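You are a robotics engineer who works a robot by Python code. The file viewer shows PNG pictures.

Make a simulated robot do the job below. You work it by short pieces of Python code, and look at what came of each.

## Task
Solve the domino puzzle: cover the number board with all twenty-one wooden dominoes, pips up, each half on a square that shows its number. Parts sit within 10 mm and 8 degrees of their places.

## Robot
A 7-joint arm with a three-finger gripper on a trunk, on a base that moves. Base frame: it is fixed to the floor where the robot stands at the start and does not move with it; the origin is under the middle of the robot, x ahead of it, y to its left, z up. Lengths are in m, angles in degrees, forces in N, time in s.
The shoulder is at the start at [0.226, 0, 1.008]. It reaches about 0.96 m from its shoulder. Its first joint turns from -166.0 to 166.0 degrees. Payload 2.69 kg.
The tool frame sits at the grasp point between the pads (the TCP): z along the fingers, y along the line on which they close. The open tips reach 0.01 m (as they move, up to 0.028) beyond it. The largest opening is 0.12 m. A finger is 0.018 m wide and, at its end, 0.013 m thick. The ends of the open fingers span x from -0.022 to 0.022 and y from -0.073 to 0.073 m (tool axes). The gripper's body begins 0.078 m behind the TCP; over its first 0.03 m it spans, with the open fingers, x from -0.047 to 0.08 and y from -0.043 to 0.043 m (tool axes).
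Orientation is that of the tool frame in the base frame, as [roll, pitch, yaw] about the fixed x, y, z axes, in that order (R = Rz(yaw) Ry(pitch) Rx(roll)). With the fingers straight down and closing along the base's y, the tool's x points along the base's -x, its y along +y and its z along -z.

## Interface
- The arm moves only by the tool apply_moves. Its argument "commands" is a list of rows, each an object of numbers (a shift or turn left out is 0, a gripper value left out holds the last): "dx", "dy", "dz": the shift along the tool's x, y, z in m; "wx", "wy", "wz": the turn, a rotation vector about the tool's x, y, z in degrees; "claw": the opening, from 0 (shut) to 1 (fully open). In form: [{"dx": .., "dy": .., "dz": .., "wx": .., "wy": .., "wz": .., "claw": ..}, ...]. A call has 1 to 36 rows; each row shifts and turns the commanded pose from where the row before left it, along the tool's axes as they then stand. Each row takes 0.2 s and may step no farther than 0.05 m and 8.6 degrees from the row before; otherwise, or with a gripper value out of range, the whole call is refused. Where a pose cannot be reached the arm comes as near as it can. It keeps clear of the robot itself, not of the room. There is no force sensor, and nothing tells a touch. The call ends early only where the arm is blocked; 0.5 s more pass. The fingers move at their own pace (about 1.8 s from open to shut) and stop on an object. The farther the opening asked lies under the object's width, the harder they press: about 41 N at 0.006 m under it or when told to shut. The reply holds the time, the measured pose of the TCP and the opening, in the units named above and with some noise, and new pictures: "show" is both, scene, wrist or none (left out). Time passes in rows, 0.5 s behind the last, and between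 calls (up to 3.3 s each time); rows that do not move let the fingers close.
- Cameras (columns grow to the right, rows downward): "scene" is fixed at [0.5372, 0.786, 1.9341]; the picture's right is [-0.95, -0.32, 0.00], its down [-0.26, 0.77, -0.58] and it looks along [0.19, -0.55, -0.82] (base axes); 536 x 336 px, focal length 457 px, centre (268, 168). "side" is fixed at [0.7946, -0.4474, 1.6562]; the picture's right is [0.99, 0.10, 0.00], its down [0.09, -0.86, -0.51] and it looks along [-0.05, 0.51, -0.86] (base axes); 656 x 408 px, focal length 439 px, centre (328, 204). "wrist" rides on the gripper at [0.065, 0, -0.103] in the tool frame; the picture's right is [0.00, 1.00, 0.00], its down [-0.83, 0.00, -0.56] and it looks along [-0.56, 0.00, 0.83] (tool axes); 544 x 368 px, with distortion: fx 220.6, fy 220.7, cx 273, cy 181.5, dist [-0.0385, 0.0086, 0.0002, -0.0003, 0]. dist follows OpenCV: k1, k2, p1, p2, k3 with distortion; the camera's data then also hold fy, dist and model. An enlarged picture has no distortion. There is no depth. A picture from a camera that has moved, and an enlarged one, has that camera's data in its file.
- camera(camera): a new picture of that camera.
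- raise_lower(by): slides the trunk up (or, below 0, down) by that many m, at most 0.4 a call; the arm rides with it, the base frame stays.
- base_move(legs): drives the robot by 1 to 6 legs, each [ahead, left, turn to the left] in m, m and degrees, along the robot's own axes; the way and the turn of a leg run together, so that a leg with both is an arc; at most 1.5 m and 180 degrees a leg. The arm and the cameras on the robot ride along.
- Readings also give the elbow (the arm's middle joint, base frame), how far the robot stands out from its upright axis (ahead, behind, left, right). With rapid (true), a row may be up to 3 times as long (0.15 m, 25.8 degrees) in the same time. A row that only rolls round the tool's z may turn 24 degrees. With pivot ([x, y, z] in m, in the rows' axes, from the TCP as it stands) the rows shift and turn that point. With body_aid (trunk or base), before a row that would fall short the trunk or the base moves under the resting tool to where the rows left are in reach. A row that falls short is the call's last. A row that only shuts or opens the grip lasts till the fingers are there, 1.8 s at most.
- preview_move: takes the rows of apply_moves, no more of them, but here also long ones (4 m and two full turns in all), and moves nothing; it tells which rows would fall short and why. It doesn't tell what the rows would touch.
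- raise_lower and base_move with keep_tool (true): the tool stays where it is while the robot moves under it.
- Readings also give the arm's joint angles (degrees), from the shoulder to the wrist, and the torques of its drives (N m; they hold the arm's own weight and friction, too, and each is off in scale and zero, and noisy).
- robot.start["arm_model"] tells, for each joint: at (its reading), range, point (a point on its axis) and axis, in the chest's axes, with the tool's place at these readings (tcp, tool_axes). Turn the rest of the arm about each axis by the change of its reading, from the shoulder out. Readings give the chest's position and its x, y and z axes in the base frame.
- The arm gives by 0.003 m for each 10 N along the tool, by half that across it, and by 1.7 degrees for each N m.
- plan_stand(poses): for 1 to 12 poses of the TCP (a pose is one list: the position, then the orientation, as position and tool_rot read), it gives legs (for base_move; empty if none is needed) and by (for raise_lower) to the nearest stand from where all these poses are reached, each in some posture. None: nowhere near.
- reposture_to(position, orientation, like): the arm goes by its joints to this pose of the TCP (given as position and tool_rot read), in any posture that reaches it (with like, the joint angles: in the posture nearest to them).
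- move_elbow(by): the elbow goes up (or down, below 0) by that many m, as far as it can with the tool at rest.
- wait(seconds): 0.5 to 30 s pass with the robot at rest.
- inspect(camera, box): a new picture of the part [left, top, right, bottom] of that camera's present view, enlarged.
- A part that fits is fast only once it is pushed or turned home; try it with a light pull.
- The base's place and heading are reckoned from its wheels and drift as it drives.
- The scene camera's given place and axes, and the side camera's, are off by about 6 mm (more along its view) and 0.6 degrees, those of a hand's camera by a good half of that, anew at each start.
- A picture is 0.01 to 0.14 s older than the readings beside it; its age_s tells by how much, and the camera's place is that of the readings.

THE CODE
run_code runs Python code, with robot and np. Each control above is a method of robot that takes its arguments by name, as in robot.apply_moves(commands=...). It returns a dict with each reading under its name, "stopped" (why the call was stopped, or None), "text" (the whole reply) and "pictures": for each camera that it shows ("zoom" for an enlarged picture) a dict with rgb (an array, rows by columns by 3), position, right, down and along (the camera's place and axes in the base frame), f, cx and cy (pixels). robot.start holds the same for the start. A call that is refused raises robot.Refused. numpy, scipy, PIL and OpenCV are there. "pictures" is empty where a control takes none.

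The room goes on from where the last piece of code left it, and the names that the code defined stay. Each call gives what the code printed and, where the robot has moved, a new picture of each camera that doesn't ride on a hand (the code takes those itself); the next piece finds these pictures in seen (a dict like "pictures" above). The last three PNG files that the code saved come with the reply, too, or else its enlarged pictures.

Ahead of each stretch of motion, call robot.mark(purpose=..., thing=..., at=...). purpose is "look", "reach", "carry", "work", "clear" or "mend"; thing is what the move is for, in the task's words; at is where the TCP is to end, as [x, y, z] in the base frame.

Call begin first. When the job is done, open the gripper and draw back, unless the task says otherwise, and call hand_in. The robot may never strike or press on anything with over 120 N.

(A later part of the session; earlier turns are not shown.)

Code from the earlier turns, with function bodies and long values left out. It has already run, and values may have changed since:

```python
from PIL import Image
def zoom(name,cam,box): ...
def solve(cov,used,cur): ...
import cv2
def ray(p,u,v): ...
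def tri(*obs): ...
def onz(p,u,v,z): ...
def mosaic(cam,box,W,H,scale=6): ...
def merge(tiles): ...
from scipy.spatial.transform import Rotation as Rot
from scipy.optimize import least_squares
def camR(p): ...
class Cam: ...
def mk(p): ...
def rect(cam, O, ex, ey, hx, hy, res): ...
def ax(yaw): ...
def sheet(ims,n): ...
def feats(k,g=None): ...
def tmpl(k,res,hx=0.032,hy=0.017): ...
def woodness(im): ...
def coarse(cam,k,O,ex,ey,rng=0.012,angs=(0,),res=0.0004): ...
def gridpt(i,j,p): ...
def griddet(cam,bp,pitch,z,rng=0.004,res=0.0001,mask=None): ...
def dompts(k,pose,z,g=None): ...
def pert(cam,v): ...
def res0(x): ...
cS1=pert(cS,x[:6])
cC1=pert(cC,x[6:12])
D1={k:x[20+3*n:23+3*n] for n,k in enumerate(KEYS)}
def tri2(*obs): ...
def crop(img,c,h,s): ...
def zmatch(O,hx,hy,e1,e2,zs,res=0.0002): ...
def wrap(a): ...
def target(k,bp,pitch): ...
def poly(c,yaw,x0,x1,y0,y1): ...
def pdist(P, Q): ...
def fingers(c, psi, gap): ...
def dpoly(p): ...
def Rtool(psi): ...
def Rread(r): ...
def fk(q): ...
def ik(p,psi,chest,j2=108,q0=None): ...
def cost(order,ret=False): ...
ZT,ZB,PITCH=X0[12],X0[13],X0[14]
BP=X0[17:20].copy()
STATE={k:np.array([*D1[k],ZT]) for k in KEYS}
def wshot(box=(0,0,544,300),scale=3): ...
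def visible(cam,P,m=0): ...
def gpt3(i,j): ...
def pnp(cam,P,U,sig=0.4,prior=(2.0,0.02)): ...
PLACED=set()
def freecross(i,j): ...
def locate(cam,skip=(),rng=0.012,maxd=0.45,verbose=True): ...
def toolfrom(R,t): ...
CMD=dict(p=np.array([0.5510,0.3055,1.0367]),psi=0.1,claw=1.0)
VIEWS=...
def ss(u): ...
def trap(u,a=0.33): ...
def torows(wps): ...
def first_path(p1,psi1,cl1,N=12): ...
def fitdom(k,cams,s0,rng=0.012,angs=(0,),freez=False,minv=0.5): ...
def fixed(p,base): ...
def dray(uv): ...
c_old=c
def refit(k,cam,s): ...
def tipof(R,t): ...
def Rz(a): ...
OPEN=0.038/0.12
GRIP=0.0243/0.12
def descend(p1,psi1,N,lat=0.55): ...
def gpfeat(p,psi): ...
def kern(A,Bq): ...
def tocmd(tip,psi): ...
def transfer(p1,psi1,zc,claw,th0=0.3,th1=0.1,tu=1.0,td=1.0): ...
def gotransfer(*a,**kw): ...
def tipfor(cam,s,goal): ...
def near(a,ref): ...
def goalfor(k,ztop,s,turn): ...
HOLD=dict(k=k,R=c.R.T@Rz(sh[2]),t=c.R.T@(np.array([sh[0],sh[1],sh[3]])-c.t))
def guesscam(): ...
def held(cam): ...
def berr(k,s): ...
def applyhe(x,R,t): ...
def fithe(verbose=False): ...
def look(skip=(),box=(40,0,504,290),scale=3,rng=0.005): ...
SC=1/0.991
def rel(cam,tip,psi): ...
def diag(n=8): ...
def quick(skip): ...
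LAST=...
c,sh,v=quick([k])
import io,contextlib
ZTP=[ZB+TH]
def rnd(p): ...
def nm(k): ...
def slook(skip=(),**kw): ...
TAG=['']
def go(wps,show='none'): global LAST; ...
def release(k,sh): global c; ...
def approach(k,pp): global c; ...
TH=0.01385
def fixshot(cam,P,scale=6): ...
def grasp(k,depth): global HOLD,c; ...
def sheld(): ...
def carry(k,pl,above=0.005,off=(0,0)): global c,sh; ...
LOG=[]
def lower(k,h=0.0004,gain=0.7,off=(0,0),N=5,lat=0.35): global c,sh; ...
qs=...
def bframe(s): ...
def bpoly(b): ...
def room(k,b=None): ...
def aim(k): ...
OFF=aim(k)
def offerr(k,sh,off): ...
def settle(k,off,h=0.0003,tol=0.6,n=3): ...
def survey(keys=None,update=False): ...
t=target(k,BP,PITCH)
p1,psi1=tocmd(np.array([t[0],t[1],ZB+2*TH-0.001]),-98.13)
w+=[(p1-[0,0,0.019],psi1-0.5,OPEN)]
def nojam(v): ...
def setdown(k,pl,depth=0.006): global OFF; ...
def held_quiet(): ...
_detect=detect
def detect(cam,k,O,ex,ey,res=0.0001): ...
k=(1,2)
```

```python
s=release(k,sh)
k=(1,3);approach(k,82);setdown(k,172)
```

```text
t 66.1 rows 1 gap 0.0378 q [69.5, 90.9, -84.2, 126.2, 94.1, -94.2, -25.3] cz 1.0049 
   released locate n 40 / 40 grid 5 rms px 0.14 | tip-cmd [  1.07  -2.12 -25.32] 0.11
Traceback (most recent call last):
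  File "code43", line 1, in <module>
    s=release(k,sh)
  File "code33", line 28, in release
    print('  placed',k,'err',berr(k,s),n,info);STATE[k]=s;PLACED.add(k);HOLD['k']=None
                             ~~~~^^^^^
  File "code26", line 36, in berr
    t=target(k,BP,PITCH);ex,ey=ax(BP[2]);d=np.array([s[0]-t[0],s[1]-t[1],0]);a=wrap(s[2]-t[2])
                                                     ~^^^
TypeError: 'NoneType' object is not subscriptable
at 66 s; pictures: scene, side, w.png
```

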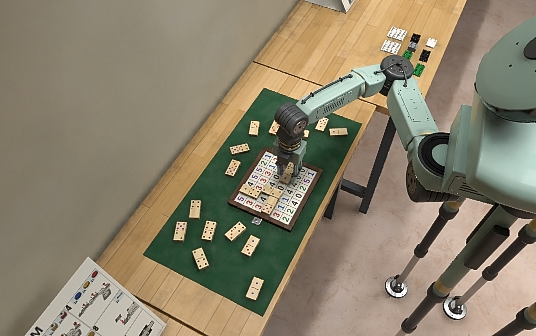

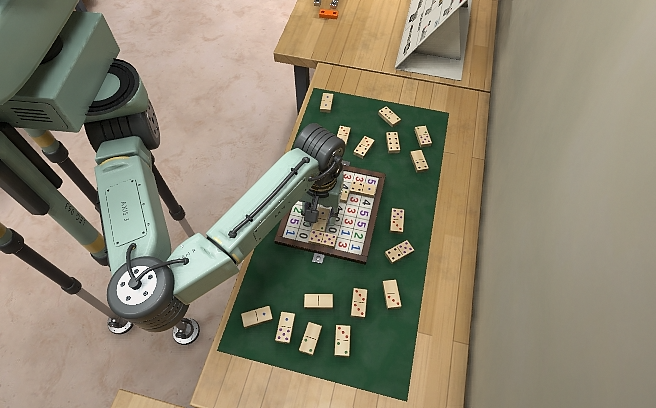

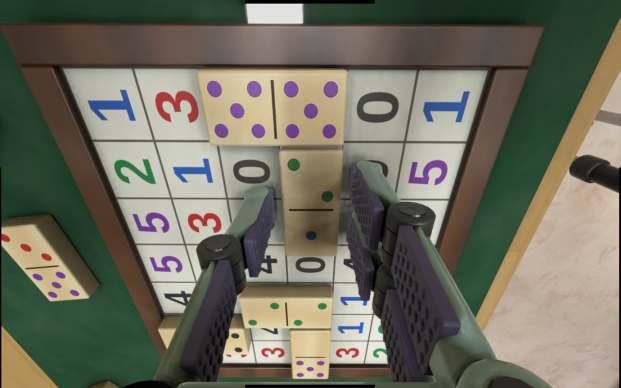

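```python
def coarse(cam,k,O,ex,ey,rng=0.012,angs=(0,),res=0.0004):
    b=bframe([O[0],O[1],0]);onb=abs(b[0])<0.1 and abs(b[1])<0.115
    hx,hy=(0.0268,0.0124) if onb else (0.032,0.0168)
    best=None;t=cv2.GaussianBlur(tmpl(k,res,hx,hy),(0,0),1)
    for a in angs:
        c_,s_=np.cos(np.radians(a)),np.sin(np.radians(a));e1=c_*ex+s_*ey;e2=-s_*ex+c_*ey
        im,xs,ys=rect(cam,O,e1,e2,hx+rng,hy+rng,res);w=woodness(im)
        if onb: w=np.minimum(w/(cv2.blur(cv2.dilate(w,np.ones((19,19))),(9,9))+5),1).astype(np.float32)
        m=cv2.matchTemplate(w,t,cv2.TM_CCOEFF_NORMED);_,v,_,loc=cv2.minMaxLoc(m)
        x=xs[loc[0]]+hx;y=ys[loc[1]]-hy
        if best is None or v>best[0]: best=(v,np.asarray(O)+x*e1+y*e2,e1,e2)
    return best
def register(k,sh):
    s0=sh.copy();s0[3]=ZTP[0]
    s,n,info=fitdom(k,[c],s0,rng=0.003,minv=0.3,freez=len(feats(k))>=5)
    if s is None: raise RuntimeError(f'placed domino not found {info}')
    print('  placed',k,'err',berr(k,s),n,info)
    if abs(berr(k,s)[3])>0.6 or abs(berr(k,s)[:2]).max()>2: raise RuntimeError('not flat or off')
    STATE[k]=fitdom(k,[c],s0,rng=0.003,minv=0.3)[0];PLACED.add(k);HOLD['k']=None;return s
def release(k,sh):
    global c
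    robot.mark(purpose="clear",thing=nm(k),at=rnd(CMD['p']))
    go([(CMD['p'],CMD['psi'],OPEN)]);TAG[0]='released';c=slook(skip=[k]);return register(k,sh)
s=register(k,sh)
k=(1,3);approach(k,82);setdown(k,172)
```

```text
placed (1, 2) err [-0.25 -0.54  0.35 -0.22] 5 ([0.89], 0.13)
t 69.2 rows 13 gap 0.0378 q [28.5, 95.3, -86.7, 110.9, 96.1, -91.2, 0.5] cz 1.005 
   pregrasp locate n 25 / 25 grid 0 rms px 0.06 | tip-cmd [  1.61  -4.55 -24.88] -0.08
  seen (1, 3) [-0.    0.03  0.06] 6 ([0.83], 0.16)
  room [(2.0, (5, 5)), (2.19, 'F'), (2.19, 'F'), (8.0, '-')] aim [ 0.09 -0.44]
  corr [ -0.73   0.24 -20.66] -0.14
t 71.5 rows 6 gap 0.0287 q [28.4, 93.6, -88.6, 111.3, 93.8, -90.1, 0.8] cz 1.005 
   grasped locate n 25 / 25 grid 0 rms px 0.06 | tip-cmd [  1.59  -3.98 -24.9 ] 0.07
  shift [-0.05  0.01  0.07] depth 6.21 6 ([0.76], 0.12)
t 75.5 rows 18 gap 0.0287 q [67.7, 90.0, -82.1, 111.1, 92.7, -97.4, -128.3] cz 1.0093 
   preplace locate n 60 / 60 grid 9 rms px 0.22 | tip-cmd [  0.9   -1.81 -24.83] 0.06
   held n 6 / 6 slip mm [-0.08 -0.    0.07] deg [-0.07  0.1  -0.04] tilt [-0.15  0.09] rms 0.28 | err [-0.1  -0.27 -0.03 19.12]
t 76.9 rows 5 gap 0.0287 q [68.0, 89.6, -84.1, 111.5, 91.7, -95.6, -128.4] cz 1.0064 
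   low locate n 54 / 54 grid 9 rms px 0.2 | tip-cmd [  0.35  -2.41 -24.1 ] 0.0
   held n 6 / 6 slip mm [-0.09 -0.    0.08] deg [-0.09  0.14 -0.03] tilt [-0.19  0.06] rms 0.29 | err [-0.43 -1.06 -0.05  1.17]
   corr [  0.1   -0.12 -18.69] extra [-0.55 -0.61  0.56]
at 77 s; pictures: scene, side, w.png
```

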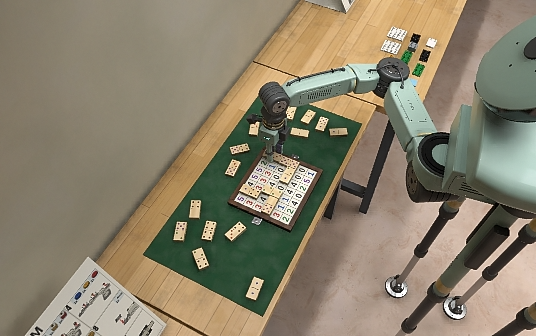

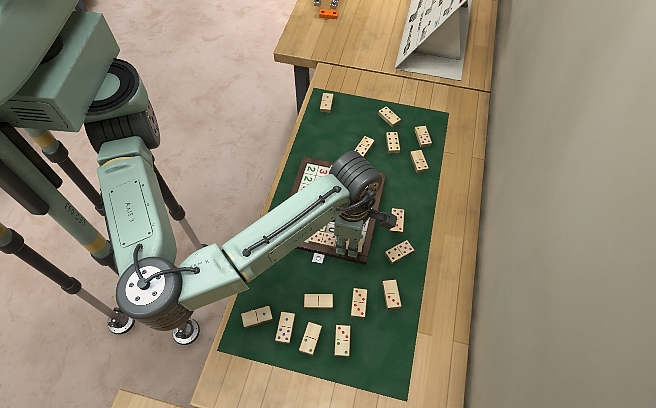

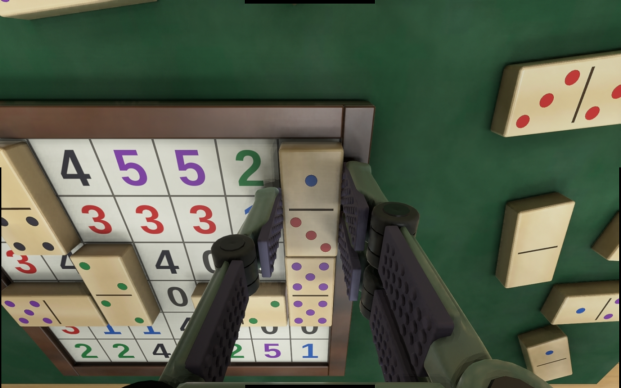

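```python
def boardcams():
    out=[]
    for cam in('side','scene'):
        base,f0,c0_,W,H=(cS1,439.2,(328,204),656,408) if cam=='side' else (cC1,457.4,(268,168),536,336)
        u=Cam(base.R,base.t,f0,*c0_).proj(np.array([gpt3(i,j)+[0,0,0.014] for i in(0,7) for j in(0,6)]))
        out.append(fixed(merge(mosaic(cam,[*(u.min(0)-5),*(u.max(0)+5)],W,H,6)),base))
    return out
def refine(verbose=False):
    cams=boardcams();msg=[]
    for k_ in sorted(PLACED):
        s2,n,info=fitdom(k_,cams,STATE[k_],rng=0.002,minv=0.6)
        if s2 is None or n<min(4,len(feats(k_))) or info[1]>0.25: msg.append(f'{k_}?');continue
        d=(s2-STATE[k_])[:3]*[1000,1000,1]
        if abs(d).max()>0.25: msg.append(f'{k_} moved {d.round(2)}')
        STATE[k_]=s2
        if verbose: print(k_,berr(k_,s2),n,info)
    print('  refine:',' '.join(msg));return cams
s=release(k,sh)
k=(2,3);approach(k,92);refine();setdown(k,-8)
```

```text
t 77.5 rows 1 gap 0.0379 q [68.0, 89.6, -84.1, 111.5, 91.6, -95.6, -128.3] cz 1.0064 
   released locate n 53 / 53 grid 8 rms px 0.2 | tip-cmd [  0.45  -2.08 -24.48] -0.01
  placed (1, 3) err [-0.45 -0.7  -0.01 -0.02] 6 ([0.94], 0.04)
t 81.2 rows 16 gap 0.0379 q [79.8, 91.2, -84.8, 92.4, 91.3, -95.2, -79.6] cz 1.008 
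   pregrasp locate n 24 / 24 grid 0 rms px 0.06 | tip-cmd [  0.34   0.26 -25.13] 0.21
  seen (2, 3) [ 0.   -0.03  0.04] 7 ([0.91], 0.07)
  refine: 
  room [(2.19, 'F'), (1.9, (0, 5)), (8.0, '-'), (2.19, 'F')] aim [-0.15  0.44]
  corr [  0.02  -0.2  -19.73] -0.32
t 83.3 rows 6 gap 0.0289 q [79.9, 89.4, -86.0, 92.7, 89.5, -94.1, -79.2] cz 1.0081 
   grasped locate n 21 / 21 grid 0 rms px 0.06 | tip-cmd [  0.09   0.21 -24.94] 0.07
  shift [-0.2   0.02  0.04] depth 5.99 6 ([0.77], 0.11)
t 87.4 rows 19 gap 0.0289 q [50.0, 103.7, -87.4, 128.6, 102.3, -83.5, 86.5] cz 1.0097 
   preplace locate n 50 / 50 grid 7 rms px 0.12 | tip-cmd [  0.59  -1.99 -25.61] 0.13
   held n 6 / 7 slip mm [0.06 0.02 0.09] deg [-0.17  0.29 -0.07] tilt [-0.03 -0.26] rms 0.33 | err [-0.89  2.09 -0.08 18.12]
t 88.7 rows 5 gap 0.0289 q [50.1, 102.4, -89.6, 129.0, 99.8, -82.5, 86.6] cz 1.0097 
   low locate n 48 / 50 grid 7 rms px 0.14 | tip-cmd [  1.04  -3.48 -24.69] 0.09
   held n 6 / 7 slip mm [0.06 0.02 0.09] deg [-0.17  0.33 -0.06] tilt [-0.05 -0.26] rms 0.32 | err [ 0.22 -0.31 -0.03  1.36]
   corr [  0.3   -1.05 -17.68] extra [ 0.46 -1.49  0.76]
t 89.3 rows 1 gap 0.0289 q [49.9, 102.4, -89.8, 129.0, 99.7, -82.5, 86.8] cz 1.0097 
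   low locate n 47 / 47 grid 7 rms px 0.15 | tip-cmd [  0.98  -3.08 -24.66] 0.06
   held n 7 / 7 slip mm [0.02 0.01 0.15] deg [-0.11  0.44 -0.09] tilt [-0.14 -0.2 ] rms 0.53 | err [-0.21  0.6  -0.06  0.38]
   corr [-0.18  0.56 -1.07] extra [-0.07  0.41  0.02]
at 89 s; pictures: scene, side, w.png
```

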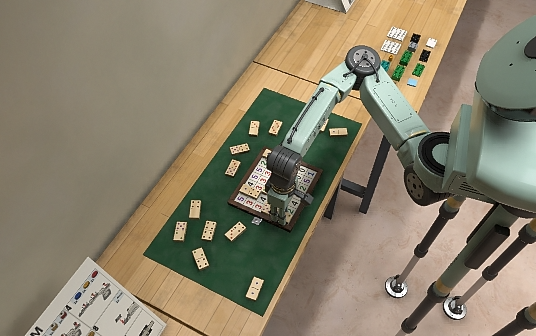

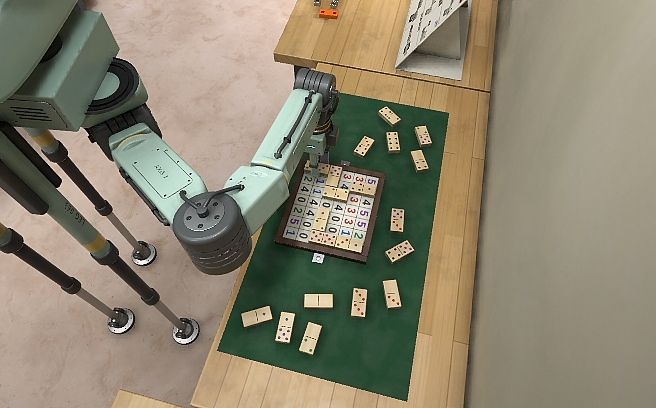

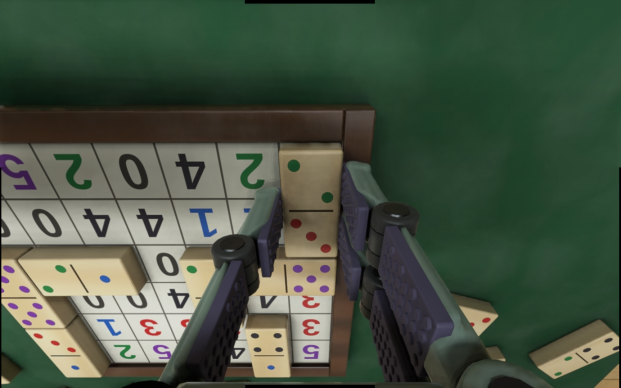

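```python
s=release(k,sh)
k=(2,5);approach(k,-75);refine();setdown(k,82)
```

```text
t 89.8 rows 1 gap 0.038 q [49.9, 102.4, -89.8, 129.0, 99.7, -82.5, 86.8] cz 1.0097 
   released locate n 47 / 47 grid 7 rms px 0.15 | tip-cmd [  0.89  -3.09 -24.62] 0.06
  placed (2, 3) err [-0.12  0.52 -0.12 -0.21] 7 ([0.96], 0.08)
t 93.4 rows 15 gap 0.038 q [8.1, 99.8, -99.7, 58.5, 103.5, -86.9, 123.4] cz 1.0079 
   pregrasp locate n 34 / 34 grid 0 rms px 0.06 | tip-cmd [ -1.41  -4.23 -25.15] 0.27
  seen (2, 5) [-0.03  0.04 -0.  ] 9 ([0.92], 0.11)
  refine: 
  room [(8.0, '-'), (2.19, 'F'), (2.7, (1, 3)), (8.0, '-')] aim [ 0.44 -0.7 ]
  corr [  0.7   -0.09 -19.57] -0.48
t 95.7 rows 6 gap 0.0284 q [7.9, 98.9, -101.5, 58.5, 103.8, -84.9, 123.8] cz 1.0062 
   grasped locate n 19 / 19 grid 0 rms px 0.06 | tip-cmd [ -1.37  -4.19 -24.84] 0.23
  shift [ 0.02  0.04 -0.01] depth 5.87 8 ([0.83], 0.13)
t 101.2 rows 26 gap 0.0284 q [61.2, 95.4, -86.1, 108.0, 96.4, -92.0, -34.5] cz 1.0106 
   preplace locate n 55 / 57 grid 7 rms px 0.1 | tip-cmd [ -0.66  -1.78 -25.71] -0.19
   held n 6 / 9 slip mm [-0.04 -0.04  0.1 ] deg [-0.07  0.05 -0.02] tilt [ 0.15 -0.03] rms 0.79 | err [-0.34 -0.72 -0.2  18.48]
t 102.3 rows 5 gap 0.0284 q [61.1, 95.2, -87.9, 107.9, 95.6, -90.4, -35.1] cz 1.0079 
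   low locate n 58 / 58 grid 7 rms px 0.1 | tip-cmd [  0.76  -1.84 -22.33] 0.11
   held n 7 / 9 slip mm [-0.04 -0.02  0.19] deg [-0.46  0.39 -0.05] tilt [-0.25 -0.53] rms 0.84 | err [ 1.51 -0.56  0.27  3.9 ]
   corr [  0.47  -0.05 -18.05] extra [ 1.42 -0.05  3.22]
t 102.8 rows 1 gap 0.0289 q [61.3, 95.0, -88.0, 108.4, 95.0, -90.1, -34.8] cz 1.008 
   low locate n 54 / 54 grid 5 rms px 0.11 | tip-cmd [  1.1   -1.76 -20.26] 0.35
   held n 7 / 9 slip mm [0.15 0.25 0.52] deg [-2.56  0.03  0.03] tilt [ 0.13 -3.08] rms 1.6 | err [ 0.77 -0.35  0.32  2.66]
   corr [-0.76  0.01 -3.64] extra [0.34 0.08 2.03]
t 103.3 rows 1 gap 0.0289 q [61.4, 94.9, -88.0, 108.4, 95.1, -90.0, -34.6] cz 1.0079 
time_s: 103.3
position: [0.8221, 0.0073, 0.8105]
tool_rot: [-179.5, 0.2, -98.1]
finger_gap: 0.0289
joint angles: [61.4, 94.9, -88.0, 108.4, 95.1, -90.0, -34.6]
joint torques: [0.19, 9.01, 4.03, -0.5, 0.02, -0.37, 0.08]
elbow: [0.5529, -0.2344, 1.0368]
joints allow a turn about the tool's z of: [210.0, -130.0]
trunk travel left (down, up): [-0.585, 0.028]
robot x, y, heading: [0.121, 0.0657, 0.1]
stands out: [0.751, 0.306, 0.306, 0.367]
chest position: [0.2466, 0.0625, 1.0079]
chest axes: [[1.0, 0.002, 0.0009], [-0.002, 1.0, -0.0001], [-0.0009, 0.0001, 1.0]]
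Traceback (most recent call last):
  File "code41", line 9, in setdown
    assert settle(k,OFF,tol=0.7)
           ~~~~~~^^^^^^^^^^^^^^^
  File "code39", line 6, in settle
    lower(k,h=h,gain=0.7,off=off,N=1)
    ~~~~~^^^^^^^^^^^^^^^^^^^^^^^^^^^^
  File "code35", line 8, in lower
    go(descend(p1,psi1,N,lat) if N>1 else [(p1,psi1,CMD['claw'])])
    ~~^^^^^^^^^^^^^^^^^^^^^^^^^^^^^^^^^^^^^^^^^^^^^^^^^^^^^^^^^^^^
  File "code33", line 20, in go
    if r['stopped'] or np.linalg.norm(e)>0.006: print(r['text']);raise RuntimeError('move fell short')
                                                                 ^^^^^^^^^^^^^^^^^^^^^^^^^^^^^^^^^^^^^
RuntimeError: move fell short
at 103 s; pictures: scene, side, w.png
```

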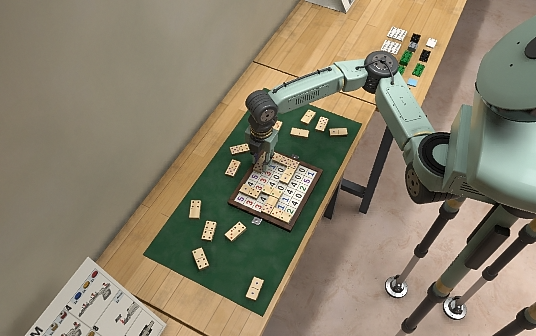

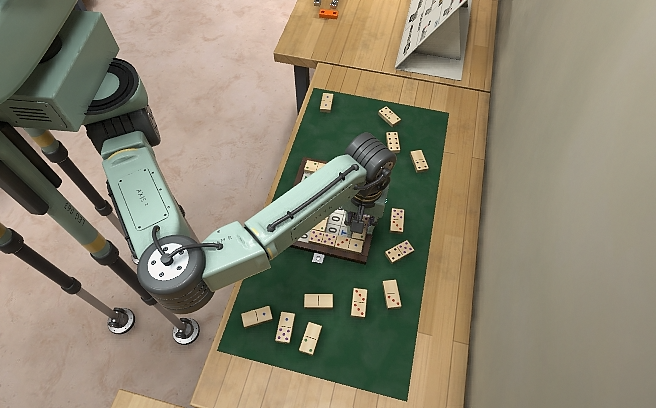

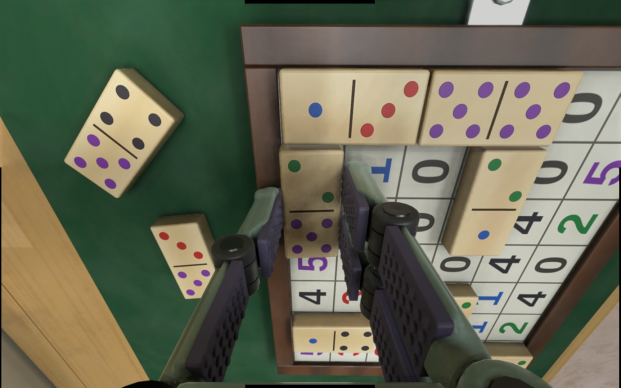

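```python
TAG[0]='jam';c=slook(skip=[k]);VIEWS[-4:]=[];sh,v=sheld();print(CMD,tipof(c.R,c.t)[:2])
pw=robot.inspect(camera='wrist',box=[205,92,341,204])['pictures']['zoom'];Image.fromarray(cv2.resize(pw['rgb'],None,fx=1.6,fy=1.6,interpolation=cv2.INTER_CUBIC)).save('tips.png')
cb=fixshot('scene',[sh[0],sh[1],ZB+0.01],6);Image.fromarray(cv2.resize(cb.rgb,None,fx=1.6,fy=1.6,interpolation=cv2.INTER_CUBIC)).save('w.png')
```

```text
jam locate n 56 / 56 grid 5 rms px 0.1 | tip-cmd [  1.05  -1.45 -18.88] 0.34
   held n 6 / 9 slip mm [0.53 0.34 0.45] deg [-3.41 -0.25  0.23] tilt [ 0.64 -3.84] rms 2.31 | err [0.36 0.05 0.19 1.59]
{'p': array([0.82288902, 0.00625923, 0.80350713]), 'psi': np.float64(81.4525973667199), 'claw': 0.20249999999999999} (array([0.82393874, 0.00480592, 0.78463099]), np.float64(81.78882352068862))
at 103 s; pictures: tips.png, w.png
```

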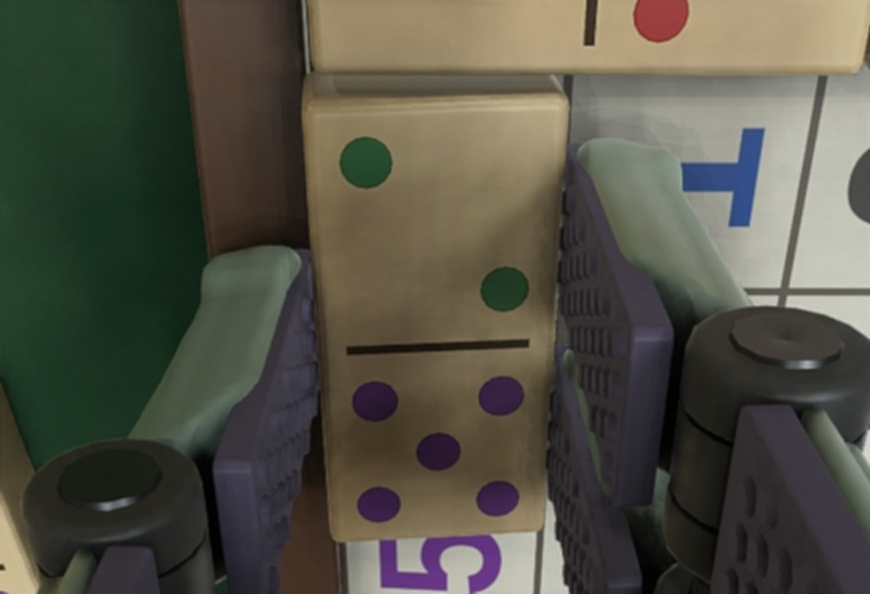

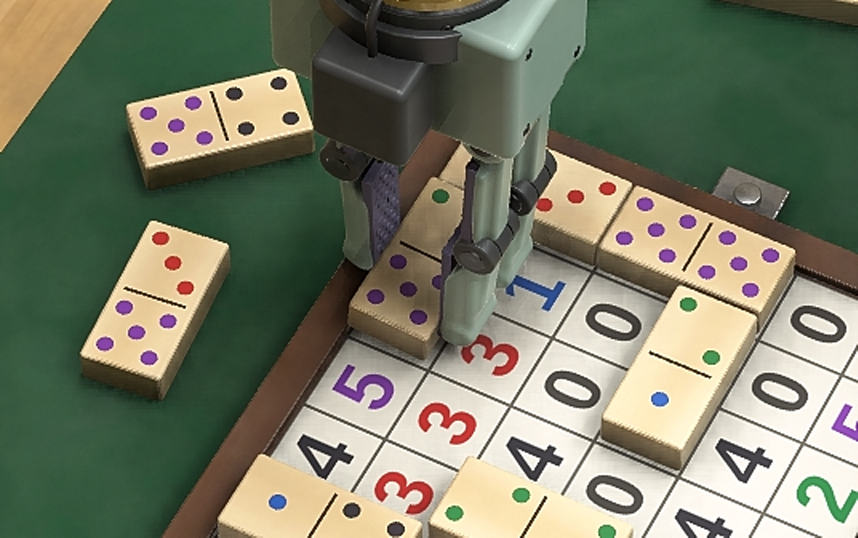

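```python
def edges(cam,s):
    im,xs,ys=rect(cam,[s[0],s[1],s[3]],*ax(s[2]),0.034,0.018,0.00005);w=im[...,0].astype(float);out=[]
    for pr,co in((w[:,(abs(xs)>0.002)&(abs(xs)<0.025)].mean(1),ys),(w[abs(ys)<0.011].mean(0),xs)):
        for sg in(-1,1):
            m=(sg*co>co.max()-0.0055);a=sg*co[m];p=pr[m];o=np.argsort(a);a,p=a[o],p[o];g=-np.gradient(cv2.GaussianBlur(p[None],(0,0),2)[0]);out.append(round(a[g.argmax()]*1000,2))
    e1,e2=ax(s[2]);d=cam.t-np.array([s[0],s[1],s[3]]);return out,np.round([d@e2/d[2],d@e1/d[2]],2)
for k_ in[(0,0),(0,1),(3,3),(0,5),(2,3),(1,2),(0,2),(5,5),(1,1)]:
    print(k_,'-y,+y,-x,+x',*edges(cS1,np.array([*D1[k_],ZT])))
print('wrist',*edges(c_old,STATE[1,1]))
```

```text
(0, 0) -y,+y,-x,+x [np.float64(14.45), np.float64(13.75), np.float64(29.05), np.float64(29.1)] [-0.33  0.02]
(0, 1) -y,+y,-x,+x [np.float64(14.6), np.float64(13.8), np.float64(29.0), np.float64(29.1)] [-0.32  0.07]
(3, 3) -y,+y,-x,+x [np.float64(14.45), np.float64(14.1), np.float64(28.7), np.float64(29.45)] [-0.04  0.33]
(0, 5) -y,+y,-x,+x [np.float64(13.95), np.float64(14.4), np.float64(28.95), np.float64(29.5)] [0.22 0.06]
(2, 3) -y,+y,-x,+x [np.float64(14.15), np.float64(14.3), np.float64(29.3), np.float64(28.75)] [ 0.02 -0.24]
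(1, 2) -y,+y,-x,+x [np.float64(14.45), np.float64(14.0), np.float64(29.5), np.float64(28.7)] [-0.2  -0.34]
(0, 2) -y,+y,-x,+x [np.float64(14.1), np.float64(14.2), np.float64(28.75), np.float64(29.25)] [0.11 0.22]
(5, 5) -y,+y,-x,+x [np.float64(14.15), np.float64(14.0), np.float64(28.7), np.float64(30.05)] [0.08 0.84]
(1, 1) -y,+y,-x,+x [np.float64(14.05), np.float64(14.0), np.float64(28.7), np.float64(30.2)] [0.14 0.95]
wrist [np.float64(13.85), np.float64(13.95), np.float64(28.7), np.float64(29.35)] [0.21 0.38]
at 103 s; pictures: none, as the robot has not moved
```

```python
HL,HW=0.02908,0.01416
ex,ey=ax(BP[2]);p0=CMD['p'].copy()
p1=p0+np.array([0,0,0.0080])-0.0024*ex
robot.mark(purpose="mend",thing=nm(k),at=rnd(p1))
go([(p0+[0,0,0.004],CMD['psi'],GRIP),(p0+[0,0,0.0075]-0.0005*ex,CMD['psi'],GRIP),(p1,CMD['psi'],GRIP)])
def reheld():
    """take the held domino's pose in the hand anew (weak prior)"""
    k=HOLD['k']
    for it in range(3):
        R=c.R@HOLD['R'];O=c.t+c.R@HOLD['t'];o=detect(c,k,O,R[:,0],R[:,1]);F=np.c_[feats(k),np.zeros(len(feats(k)))];ii=list(o)
        f=lambda v:np.r_[((c.proj(O+R@v[3:]+F[ii]@(R@Rot.from_rotvec(v[:3]).as_matrix()).T)-np.array([o[i] for i in ii]))/0.15).ravel(),v[:3]/np.radians(5),v[3:]/0.002]
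        v=least_squares(f,np.zeros(6),x_scale=[.01,.01,.01,.001,.001,.001]).x
        HOLD['R']=c.R.T@R@Rot.from_rotvec(v[:3]).as_matrix();HOLD['t']=c.R.T@(O+R@v[3:]-c.t)
TAG[0]='lifted';c=slook(skip=[k]);reheld();sh,v=sheld()
```

```text
t 104.2 rows 3 gap 0.0289 q [61.5, 95.0, -87.6, 108.5, 95.7, -90.6, -34.4] cz 1.0076 
   lifted locate n 57 / 57 grid 6 rms px 0.11 | tip-cmd [  0.73  -1.72 -24.81] 0.15
   held n 7 / 9 slip mm [-0.01 -0.    0.02] deg [-0.    0.02 -0.  ] tilt [-0.5  -4.78] rms 0.95 | err [-2.33 -0.87 -0.18  4.88]
at 104 s; pictures: scene, side, w.png
```

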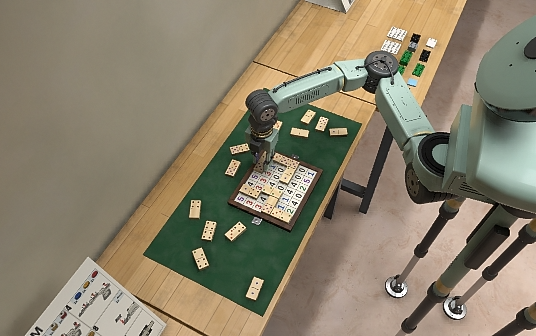

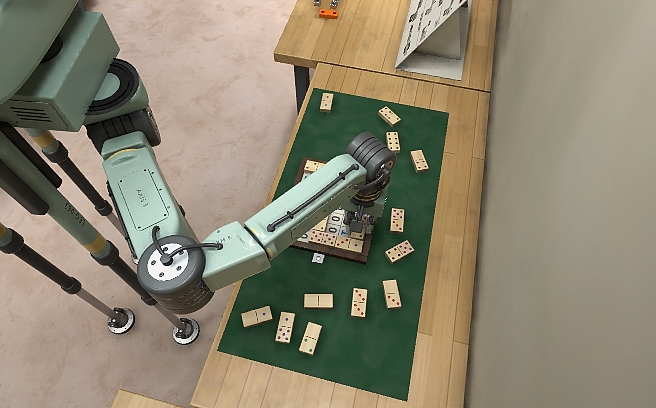

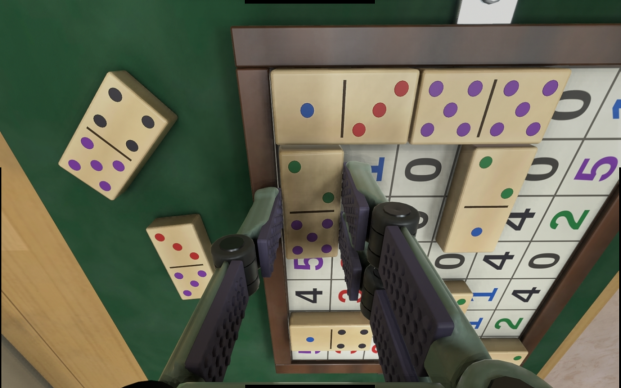

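```python
def bottom(sh):
    R=c.R@HOLD['R'];O=np.array([sh[0],sh[1],sh[3]])-R[:,2]*TH
    cs_=np.array([O+a*HL*R[:,0]+b*HW*R[:,1] for a in(-1,1) for b in(-1,1)])
    return np.array([O[0],O[1],sh[2],O[2]+TH]),cs_[:,2].min()-ZB
sb,zl=bottom(sh);print(berr(k,sb),zl)
e=berr(k,sb);p0=CMD['p'].copy();pd=p0-np.array([0,0,(zl-0.0004)*SC]);p1=pd+((0.1-e[0])*ex+(-0.6-e[1])*ey)*0.001*0.8
robot.mark(purpose="mend",thing=nm(k),at=rnd(p1))
go([((p0+pd)/2,CMD['psi'],GRIP),(pd,CMD['psi'],GRIP),(p1,CMD['psi']+0.15,GRIP)])
TAG[0]='low';c=slook(skip=[k]);sh,v=sheld();sb,zl=bottom(sh);print(berr(k,sb),zl)
```

```text
[-1.18 -0.99 -0.18  4.93] 0.003503312321572416
t 104.9 rows 3 gap 0.0289 q [61.5, 94.7, -87.9, 108.6, 95.4, -90.5, -34.4] cz 1.0077 
   low locate n 57 / 57 grid 6 rms px 0.1 | tip-cmd [ -0.67  -1.71 -24.28] 0.02
   held n 7 / 9 slip mm [-0.01  0.    0.01] deg [ 0.03 -0.02 -0.  ] tilt [-0.45 -4.71] rms 0.81 | err [-2.69 -0.74 -0.16  2.26]
[-1.54 -0.86 -0.16  2.31] 0.0009039297002106927
at 105 s; pictures: scene, side, w.png
```

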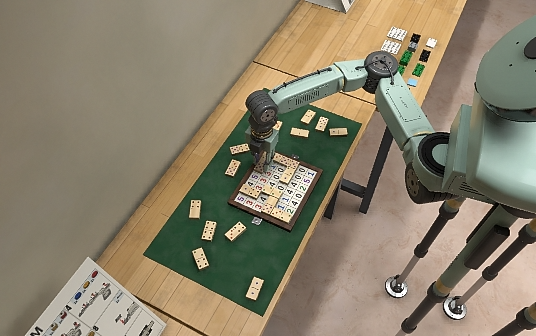

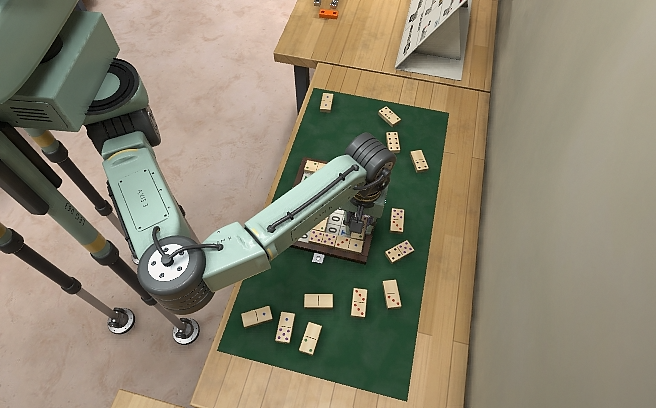

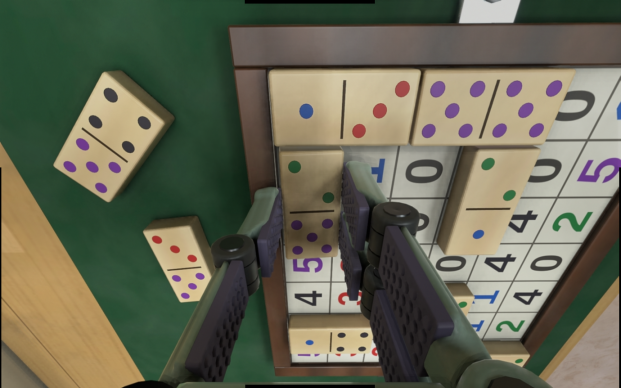

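```python
for i in qs: VIEWS[i]['q']=qs[i][0]
def jac(q):
    a,R,_=fk(q);J=[]
    for i in range(7):
        q2=np.array(q,float);q2[i]+=0.01;b,R2,_=fk(q2);J.append(np.r_[(b+R2[:,2]*0.027-a-R[:,2]*0.027)*1e5,np.degrees(Rot.from_matrix(R2@R.T).as_rotvec())*100])
    return np.array(J).T
rowsA=[];E=[];QQ=[];TG_=[]
for i,v in enumerate(VIEWS):
    if 'q' not in v or v.get('tag')=='released': continue
    p,ps,Rm=tipof(*v['meas']);pt=np.array([0.77,0.07,0.79])+(p-np.array([0.77,0.07,0.79]))*SC;a=np.radians(ps)
    E.append(np.r_[(pt-v['cmd'][0])*1000,np.degrees(Rot.from_matrix(Rm@Rtool(v['cmd'][1]).T).as_rotvec())]);QQ.append(v['q']);TG_.append((i,v.get('tag','')))
    rowsA.append([1,np.cos(a),np.sin(a),(p[0]-0.77)/0.2,(p[1]-0.07)/0.25])
A=np.array(rowsA);E=np.array(E);co=np.linalg.lstsq(A,E,rcond=None)[0];Rs=E-A@co;print(co.round(2),Rs.std(0).round(2))
prev=None
for (i,tg),q,r_ in zip(TG_,QQ,Rs):
    J=jac(q);W=np.diag([1,1,1,1,1,1,1.]);e=J.T@np.linalg.solve(J@J.T+1e-4*np.eye(6),r_)
    dq=np.array(q)-prev if prev is not None else np.zeros(7);prev=np.array(q)
    print(f"{i:2d} {tg[:8]:8s} dq1 {dq[0]:6.1f} dq4 {dq[3]:6.1f} dq7 {dq[6]:6.1f} J2 {q[1]:5.0f} e",np.array2string(e,precision=2,suppress_small=True,floatmode='fixed',sign=' '))
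```

```text
[[ 8.500e-01 -2.720e+00 -2.478e+01 -5.000e-02 -4.000e-02  4.000e-02]
 [-1.300e-01  1.600e-01 -1.000e-02 -1.900e-01  1.200e-01  0.000e+00]
 [ 7.000e-02  4.000e-02 -2.100e-01 -1.300e-01 -1.100e-01 -8.000e-02]
 [ 1.000e-02  1.100e-01 -9.000e-02  1.200e-01  1.100e-01 -1.000e-02]
 [-1.300e-01  8.000e-02 -2.600e-01  6.000e-02  0.000e+00 -4.000e-02]] [0.55 0.44 0.3  0.11 0.08 0.14]
 3          dq1    0.0 dq4    0.0 dq7    0.0 J2    95 e [ 0.20 -0.07  0.06  0.25 -0.04  0.18  0.37]
 4          dq1   -4.5 dq4   -2.7 dq7    0.4 J2    92 e [ 0.10 -0.09  0.06 -0.05  0.06  0.08 -0.08]
 5          dq1   45.7 dq4   28.8 dq7   18.1 J2    93 e [ 0.05 -0.02 -0.03  0.30 -0.11  0.08  0.20]
 6          dq1    0.7 dq4    0.4 dq7   -0.1 J2    91 e [ 0.26  0.01  0.01  0.30 -0.10  0.03 -0.00]
 7          dq1   -0.4 dq4   -0.2 dq7    0.1 J2    91 e [ 0.13  0.03  0.04  0.06 -0.06  0.00 -0.10]
 8          dq1    0.2 dq4    0.2 dq7    0.1 J2    91 e [ 0.16  0.03  0.05  0.14 -0.08  0.02 -0.08]
10 pregrasp dq1  -25.9 dq4  -45.4 dq7  -79.4 J2    91 e [-0.14  0.01 -0.03 -0.33  0.03 -0.08 -0.01]
11 grasped  dq1    0.5 dq4    1.1 dq7    0.6 J2    90 e [-0.05  0.01 -0.02  0.03  0.02 -0.07  0.23]
12 preplace dq1   16.2 dq4   30.6 dq7 -105.7 J2    88 e [-0.08  0.01 -0.04 -0.19 -0.06  0.02  0.06]
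13 low      dq1    0.4 dq4    0.7 dq7   -0.4 J2    87 e [ 0.07 -0.00 -0.04  0.06 -0.06  0.01 -0.13]
15 pregrasp dq1  -19.6 dq4   12.4 dq7  113.2 J2    94 e [-0.06  0.00 -0.03 -0.09  0.05 -0.03  0.16]
16 grasped  dq1    0.3 dq4    0.5 dq7   -0.5 J2    92 e [-0.04  0.00  0.00 -0.07  0.09 -0.05 -0.04]
17 preplace dq1   45.7 dq4    1.1 dq7   55.7 J2    95 e [-0.11  0.07 -0.08 -0.01 -0.04 -0.08 -0.01]
18 low      dq1    0.1 dq4    0.3 dq7   -0.1 J2    95 e [-0.17  0.10 -0.00 -0.13  0.02 -0.11 -0.08]
19 low      dq1    0.0 dq4    0.0 dq7    0.0 J2    95 e [-0.25  0.07 -0.04 -0.27  0.01 -0.09 -0.15]
20 low      dq1    0.2 dq4    0.2 dq7    0.0 J2    95 e [-0.18  0.05 -0.05 -0.20 -0.03 -0.07 -0.16]
22 pregrasp dq1   -5.2 dq4  -48.2 dq7  -44.6 J2    93 e [-0.01  0.01  0.03 -0.06  0.02  0.01  0.32]
23 grasped  dq1   -0.2 dq4    0.0 dq7   -0.7 J2    91 e [-0.11  0.00  0.01 -0.14  0.02 -0.00  0.05]
24 preplace dq1  -18.1 dq4   46.9 dq7  157.2 J2   104 e [ 0.02  0.04  0.03  0.00  0.06 -0.06 -0.01]
25 low      dq1   -0.5 dq4    0.3 dq7    0.5 J2   103 e [-0.07  0.03  0.01 -0.09  0.11 -0.08  0.07]
27 pregrasp dq1   49.5 dq4    9.5 dq7  -42.3 J2    98 e [-0.08 -0.05 -0.07 -0.12  0.14 -0.04  0.00]
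28 grasped  dq1   -0.2 dq4    0.2 dq7    0.2 J2    96 e [-0.03 -0.05 -0.01 -0.14  0.17 -0.02  0.09]
29 preplace dq1  -30.6 dq4   -6.0 dq7 -151.7 J2    92 e [ 0.03  0.05  0.04  0.05  0.00 -0.01  0.21]
30 low      dq1    0.1 dq4    0.3 dq7   -0.5 J2    91 e [ 0.04 -0.03 -0.06  0.06 -0.08  0.03 -0.12]
32 pregrasp dq1  -41.0 dq4  -15.2 dq7   25.8 J2    95 e [-0.06  0.06 -0.00 -0.14  0.00 -0.07 -0.07]
33 grasped  dq1   -0.1 dq4    0.4 dq7    0.3 J2    94 e [-0.16  0.05 -0.03 -0.17 -0.04 -0.06 -0.15]
34 preplace dq1   39.3 dq4   -0.2 dq7 -129.1 J2    90 e [ 0.01  0.01 -0.01  0.10 -0.11  0.06  0.05]
35 low      dq1    0.3 dq4    0.4 dq7   -0.1 J2    90 e [ 0.15  0.04  0.06  0.19 -0.06  0.02  0.06]
37 pregrasp dq1   11.8 dq4  -19.1 dq7   48.8 J2    91 e [ 0.10 -0.05 -0.01  0.16 -0.04  0.06 -0.16]
38 grasped  dq1    0.1 dq4    0.3 dq7    0.4 J2    89 e [ 0.09 -0.03 -0.04  0.15 -0.03  0.01 -0.02]
39 preplace dq1  -29.9 dq4   35.9 dq7  165.7 J2   104 e [-0.18 -0.03 -0.08  0.10 -0.12  0.10  0.19]
40 low      dq1    0.1 dq4    0.4 dq7    0.1 J2   102 e [ 0.07  0.00  0.03  0.09 -0.05  0.03 -0.01]
41 low      dq1   -0.2 dq4    0.0 dq7    0.2 J2   102 e [ 0.01  0.01  0.03  0.10 -0.06  0.05  0.10]
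43 pregrasp dq1  -41.8 dq4  -70.5 dq7   36.6 J2   100 e [-0.01 -0.02  0.01  0.05 -0.01  0.02 -0.14]
44 grasped  dq1   -0.2 dq4    0.0 dq7    0.4 J2    99 e [-0.00 -0.02  0.02  0.04  0.00  0.02 -0.12]
45 lifted   dq1   53.6 dq4   50.0 dq7 -158.2 J2    95 e [-0.00 -0.10  0.07 -0.17  0.16  0.00 -0.35]
46 low      dq1    0.0 dq4    0.1 dq7    0.0 J2    95 e [ 0.16 -0.07  0.14  0.08  0.26 -0.04 -0.12]
at 105 s; pictures: none, as the robot has not moved
```

```python
print(LAST['chest position'],LAST['chest axes'][2],LAST['joint torques'])
p0=CMD['p'].copy();p1=p0+0.0013*ex+0.0002*ey-np.array([0,0,0.0005])
robot.mark(purpose="mend",thing=nm(k),at=rnd(p1))
go([((p0+p1)/2,CMD['psi'],GRIP),(p1,CMD['psi'],GRIP)])
TAG[0]='low';c=slook(skip=[k]);sh,v=sheld();sb,zl=bottom(sh);print(berr(k,sb),zl)
print(LAST['chest position'],LAST['chest axes'][2],LAST['joint torques'])
```

```text
[0.2472, 0.0624, 1.0077] [0.0, 0.0, 1.0] [-0.82, 12.64, 8.6, -0.97, -0.12, -0.06, 0.01]
t 105.8 rows 2 gap 0.0289 q [61.2, 94.6, -88.0, 108.2, 95.3, -90.5, -34.5] cz 1.0077 
   low locate n 55 / 55 grid 5 rms px 0.11 | tip-cmd [ -0.07  -1.74 -24.79] 0.03
   held n 7 / 9 slip mm [-0.01 -0.03  0.09] deg [ 0.2   0.01 -0.04] tilt [-0.47 -4.53] rms 0.92 | err [-0.77 -0.5  -0.19  1.35]
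[ 0.37 -0.61 -0.19  1.4 ] -5.0096782817643515e-06
[0.2472, 0.0624, 1.0077] [0.0, 0.0, 1.0] [-0.25, 12.5, 9.03, -0.99, -0.22, -0.05, -0.01]
at 106 s; pictures: scene, side, w.png
```

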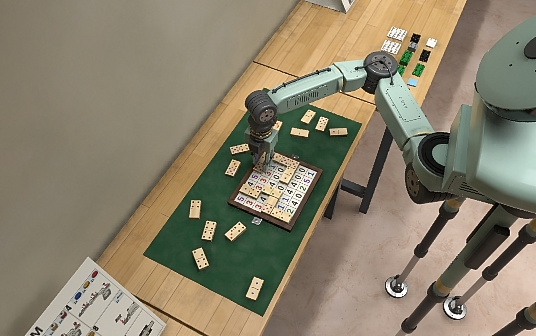

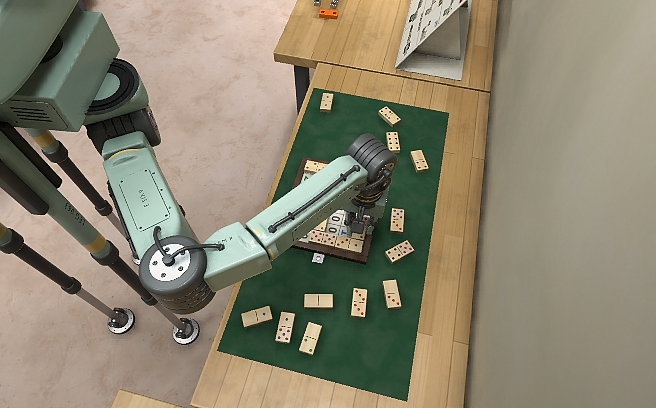

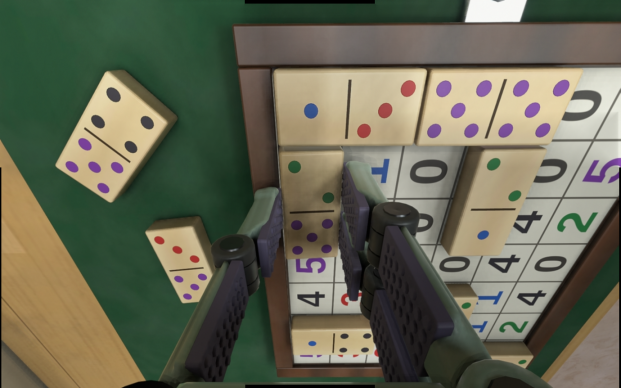

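```python
s=release(k,sb)
k=(3,5);approach(k,88);cams=refine(True)
Image.fromarray(cams[1].rgb).save('w.png')
```

```text
t 106.3 rows 1 gap 0.0384 q [61.3, 94.6, -88.0, 108.2, 95.3, -90.4, -34.5] cz 1.0077 
   released locate n 50 / 50 grid 5 rms px 0.1 | tip-cmd [ -0.21  -1.64 -24.76] 0.02
  placed (2, 5) err [-0.69 -0.24 -0.19 -0.13] 7 ([0.95], 0.11)
t 108.4 rows 8 gap 0.0384 q [47.3, 95.2, -88.6, 90.0, 95.1, -91.4, -45.2] cz 1.0066 
   pregrasp locate n 43 / 43 grid 3 rms px 0.11 | tip-cmd [ -1.43  -1.61 -25.36] -0.1
  seen (3, 5) [ 0.01 -0.02  0.02] 10 ([0.93], 0.12)
(0, 5) [-0.1   0.57 -0.17 -0.09] 11 ([0.8, 0.99], 0.05)
(1, 2) [-0.3  -0.63  0.33  0.  ] 5 ([0.06, 0.99], 0.03)
(1, 3) [-0.49 -0.7   0.02  0.  ] 12 ([0.97, 0.98], 0.04)
(1, 4) [-0.66 -0.57  0.28  0.04] 7 ([0.13, 0.99], 0.02)
(2, 2) [ 0.25 -0.05 -0.02 -0.01] 6 ([0.06, 0.99], 0.01)
(2, 3) [-0.2   0.54 -0.13  0.  ] 14 ([0.98, 0.99], 0.09)
(2, 5) [-0.69 -0.29 -0.16  0.  ] 18 ([0.98, 0.99], 0.05)
(5, 5) [-0.01 -0.6   0.03 -0.04] 12 ([0.59, 0.99], 0.04)
  refine:
at 108 s; pictures: scene, side, w.png
```

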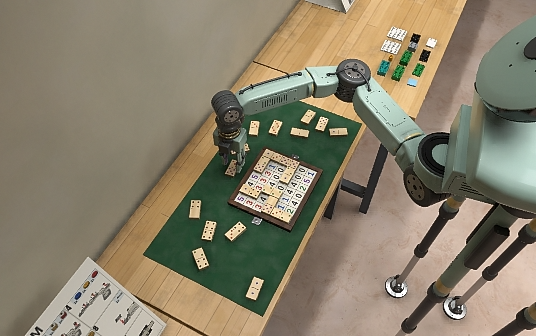

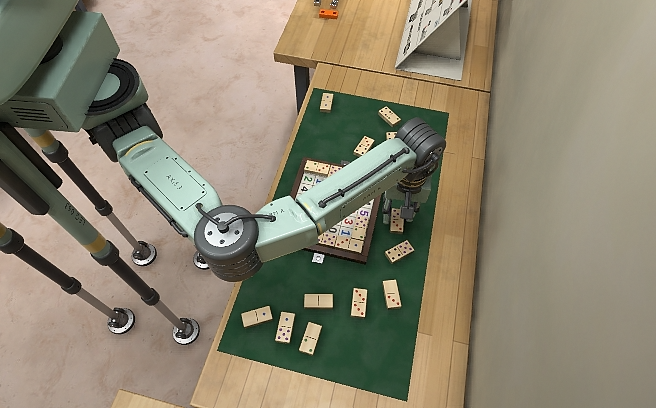

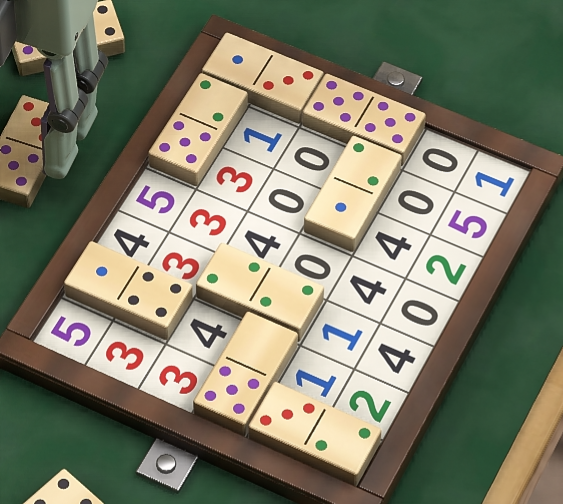

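```python
FM=0.0009
def room(k,b=None):
    b=bframe(target(k,BP,PITCH)) if b is None else b;P=bpoly(b);out=[]
    for axn,sg in((0,-1),(0,1),(1,-1),(1,1)):
        lim=(3 if axn==0 else 3.5)*PITCH+FM;fr=(lim-(sg*P[:,axn]).max())*1000;best=(fr,'F') if fr<8 else (8.0,'-')
        for j in PLACED:
            if j==k: continue
            Q=bpoly(bframe(STATE[j]));o=1-axn
            if pdist(P,Q)>0.008 or sg*(Q.mean(0)-P.mean(0))[axn]<0.02: continue
            if min(P[:,o].max(),Q[:,o].max())-max(P[:,o].min(),Q[:,o].min())<0.006: continue
            lo,hi=-6.,8.
            for _ in range(12):
                t=(lo+hi)/2;sh_=np.zeros(2);sh_[axn]=sg*t/1000
                if pdist(P+sh_,Q)<0: hi=t
                else: lo=t
            if lo<best[0]: best=(lo,j)
        out.append((round(float(best[0]),2),best[1]))
    return out
def aims(k):
    rm=room(k);fin=[];ent=[]
    for lo,hi in((rm[0],rm[1]),(rm[2],rm[3])):
        if lo[1]!='-' and hi[1]!='-': f=e=(hi[0]-lo[0])/2
        elif lo[1]!='-': f=min(0,0.95-lo[0]);f=max(f,-0.6);e=2.7-lo[0]
        elif hi[1]!='-': f=max(0,hi[0]-0.95);f=min(f,0.6);e=hi[0]-2.7
        else: f=e=0
        fin.append(f/1000);ent.append(e/1000)
    print('  room',rm,'entry',np.round(np.array(ent)*1000,2),'final',np.round(np.array(fin)*1000,2));return tuple(ent),tuple(fin)
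def hnow(): return sh[3]-ZB-TH
def rnow(k): return room(k,bframe(bottom(sh)[0]))
def step(k,h,off,gain,N,lat=0.99):
    global c,sh
    sb=bottom(sh)[0];goal=goalfor(k,ZB+TH+h,sb,0);ex,ey=ax(BP[2]);goal[:2]+=(off[0]*ex+off[1]*ey)[:2]
    p1,psi1=rel(c,*tipfor(c,sb,goal));p1[:2]=CMD['p'][:2]+gain*(p1-CMD['p'])[:2];psi1=CMD['psi']+gain*(psi1-CMD['psi'])
    d=p1-CMD['p'];pa=tipof(c.R,c.t)[0]
    robot.mark(purpose="carry",thing=nm(k),at=rnd(p1))
    with contextlib.redirect_stdout(io.StringIO()):
        go(descend(p1,psi1,N,lat));TAG[0]='step';c=slook(skip=[k]);sh,v=held(c)
    ex_=tipof(c.R,c.t)[0]-pa-d/SC;LOG.append((d,ex_,None,LAST['joint angles']))
    print('  t',LAST['time_s'],'step',(d*1000).round(1),'extra',(ex_*1000).round(1),'err',berr(k,bottom(sh)[0]),'room',[r[0] for r in rnow(k)],'tilt',np.degrees(v[:2]).round(1),'n',len(VIEWS[-1]['P']))
    if ex_[2]>0.0014 or np.degrees(np.abs(v[:2])).max()>0.9 or np.abs(v[3:]).max()>0.0005: raise RuntimeError('caught?')
def short(k,E,kinds):
    b=bframe(target(k,BP,PITCH));b[:2]+=E;best=room(k,b)
    return [r for r,q in zip(rnow(k),best) if r[1]!='-' and ((r[1]=='F')==(kinds=='F')) and r[0]<min(1.05,q[0]-0.4)]
def least(k,kinds): return min([r[0] for r in rnow(k) if r[1]!='-' and ((r[1]=='F')==(kinds=='F'))]+[8])
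TIPGAP=[0.0018]
def insert(k,E,F,drop):
    hf=HOLD['depth']+TIPGAP[0] if drop else 0.0005
    print('  hover room',rnow(k))
    if hnow()>TH-0.001:
        for i in range(5):
            if not short(k,E,'D'): break
            step(k,TH+0.0018,E,0.7,2)
        else: raise RuntimeError('cannot centre')
        if least(k,'D')<2.0: step(k,TH-0.0022,E,0.4,2)
    if drop: step(k,hf,F,0.6,3)
    else:
        if least(k,'F')<2.0:
            step(k,0.0058,E,0.6,4 if hnow()>TH else 3)
            for i in range(4):
                if not short(k,E,'F'): break
                step(k,0.0054,E,0.7,2)
            else: raise RuntimeError('cannot centre')
        step(k,0.0012 if E!=F else 0.0007,E,0.5,4 if hnow()>0.009 else 2,0.5)
    for i in range(5):
        e=offerr(k,bottom(sh)[0],F);dz=hnow()-hf
        if max(abs(e[:2]))<0.55 and abs(e[2])<0.6 and (-0.0005<dz<0.0008 if drop else dz<0.0008) and min(r[0] for r in rnow(k))>0.45: break
        step(k,hf,F,0.75,2)
    else: raise RuntimeError('cannot settle')
    print('  ready: bottom',round(hnow()*1000,2),'tips over neighbours',round((tipof(c.R,c.t)[0][2]-ZB-TH)*1000,2))
def bring(k,pl,drop):
    global E_,F_
    E_,F_=aims(k);grasp(k,0.0045 if drop else 0.006)
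    if HOLD['depth']<0.0036: raise RuntimeError('too shallow')
    carry(k,pl,above=0.0028,off=E_);insert(k,E_,F_,drop)
bring(k,-8,True)
pw=robot.inspect(camera='wrist',box=[205,92,341,204])['pictures']['zoom'];Image.fromarray(pw['rgb']).save('tips.png')
```

```text
room [(8.0, '-'), (1.55, 'F'), (1.84, (1, 4)), (1.61, 'F')] entry [-1.15 -0.12] final [ 0.6  -0.12]
  corr [  0.8   -0.29 -18.12] 0.06
t 110.2 rows 6 gap 0.0289 q [47.2, 93.6, -89.7, 89.8, 93.5, -90.5, -45.4] cz 1.0066 
   grasped locate n 34 / 34 grid 2 rms px 0.16 | tip-cmd [ -0.7   -2.25 -24.79] -0.15
  shift [ 0.83  0.04 -0.02] depth 4.09 8 ([0.82], 0.13)
t 114.3 rows 19 gap 0.0289 q [44.3, 102.6, -91.4, 106.5, 101.8, -85.0, 69.8] cz 1.0076 
   preplace locate n 53 / 53 grid 3 rms px 0.08 | tip-cmd [  0.67  -2.79 -24.66] -0.04
   held n 10 / 10 slip mm [0.   0.02 0.02] deg [-0.22 -0.01 -0.02] tilt [ 0.15 -0.15] rms 0.38 | err [-0.15  0.26 -0.07 16.92]
  hover room [(8.0, '-'), (1.66, 'F'), (2.08, (1, 4)), (1.29, 'F')]
  t 115.4 step [  0.4  -0.3 -11.1] extra [-0.4 -0.6 -0.2] err [ 0.01 -0.64 -0.03  5.74] room [8.0, 1.53, 1.18, 2.23] tilt [-0.2 -0. ] n 53
  t 115.9 step [0.5 0.3 0.1] extra [-0.4 -0.3 -0.2] err [ 0.1  -0.57 -0.03  5.63] room [8.0, 1.44, 1.25, 2.16] tilt [-0.2  0. ] n 53
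  ready: bottom 5.63 tips over neighbours 1.52
at 116 s; pictures: scene, side, w.png, tips.png
```

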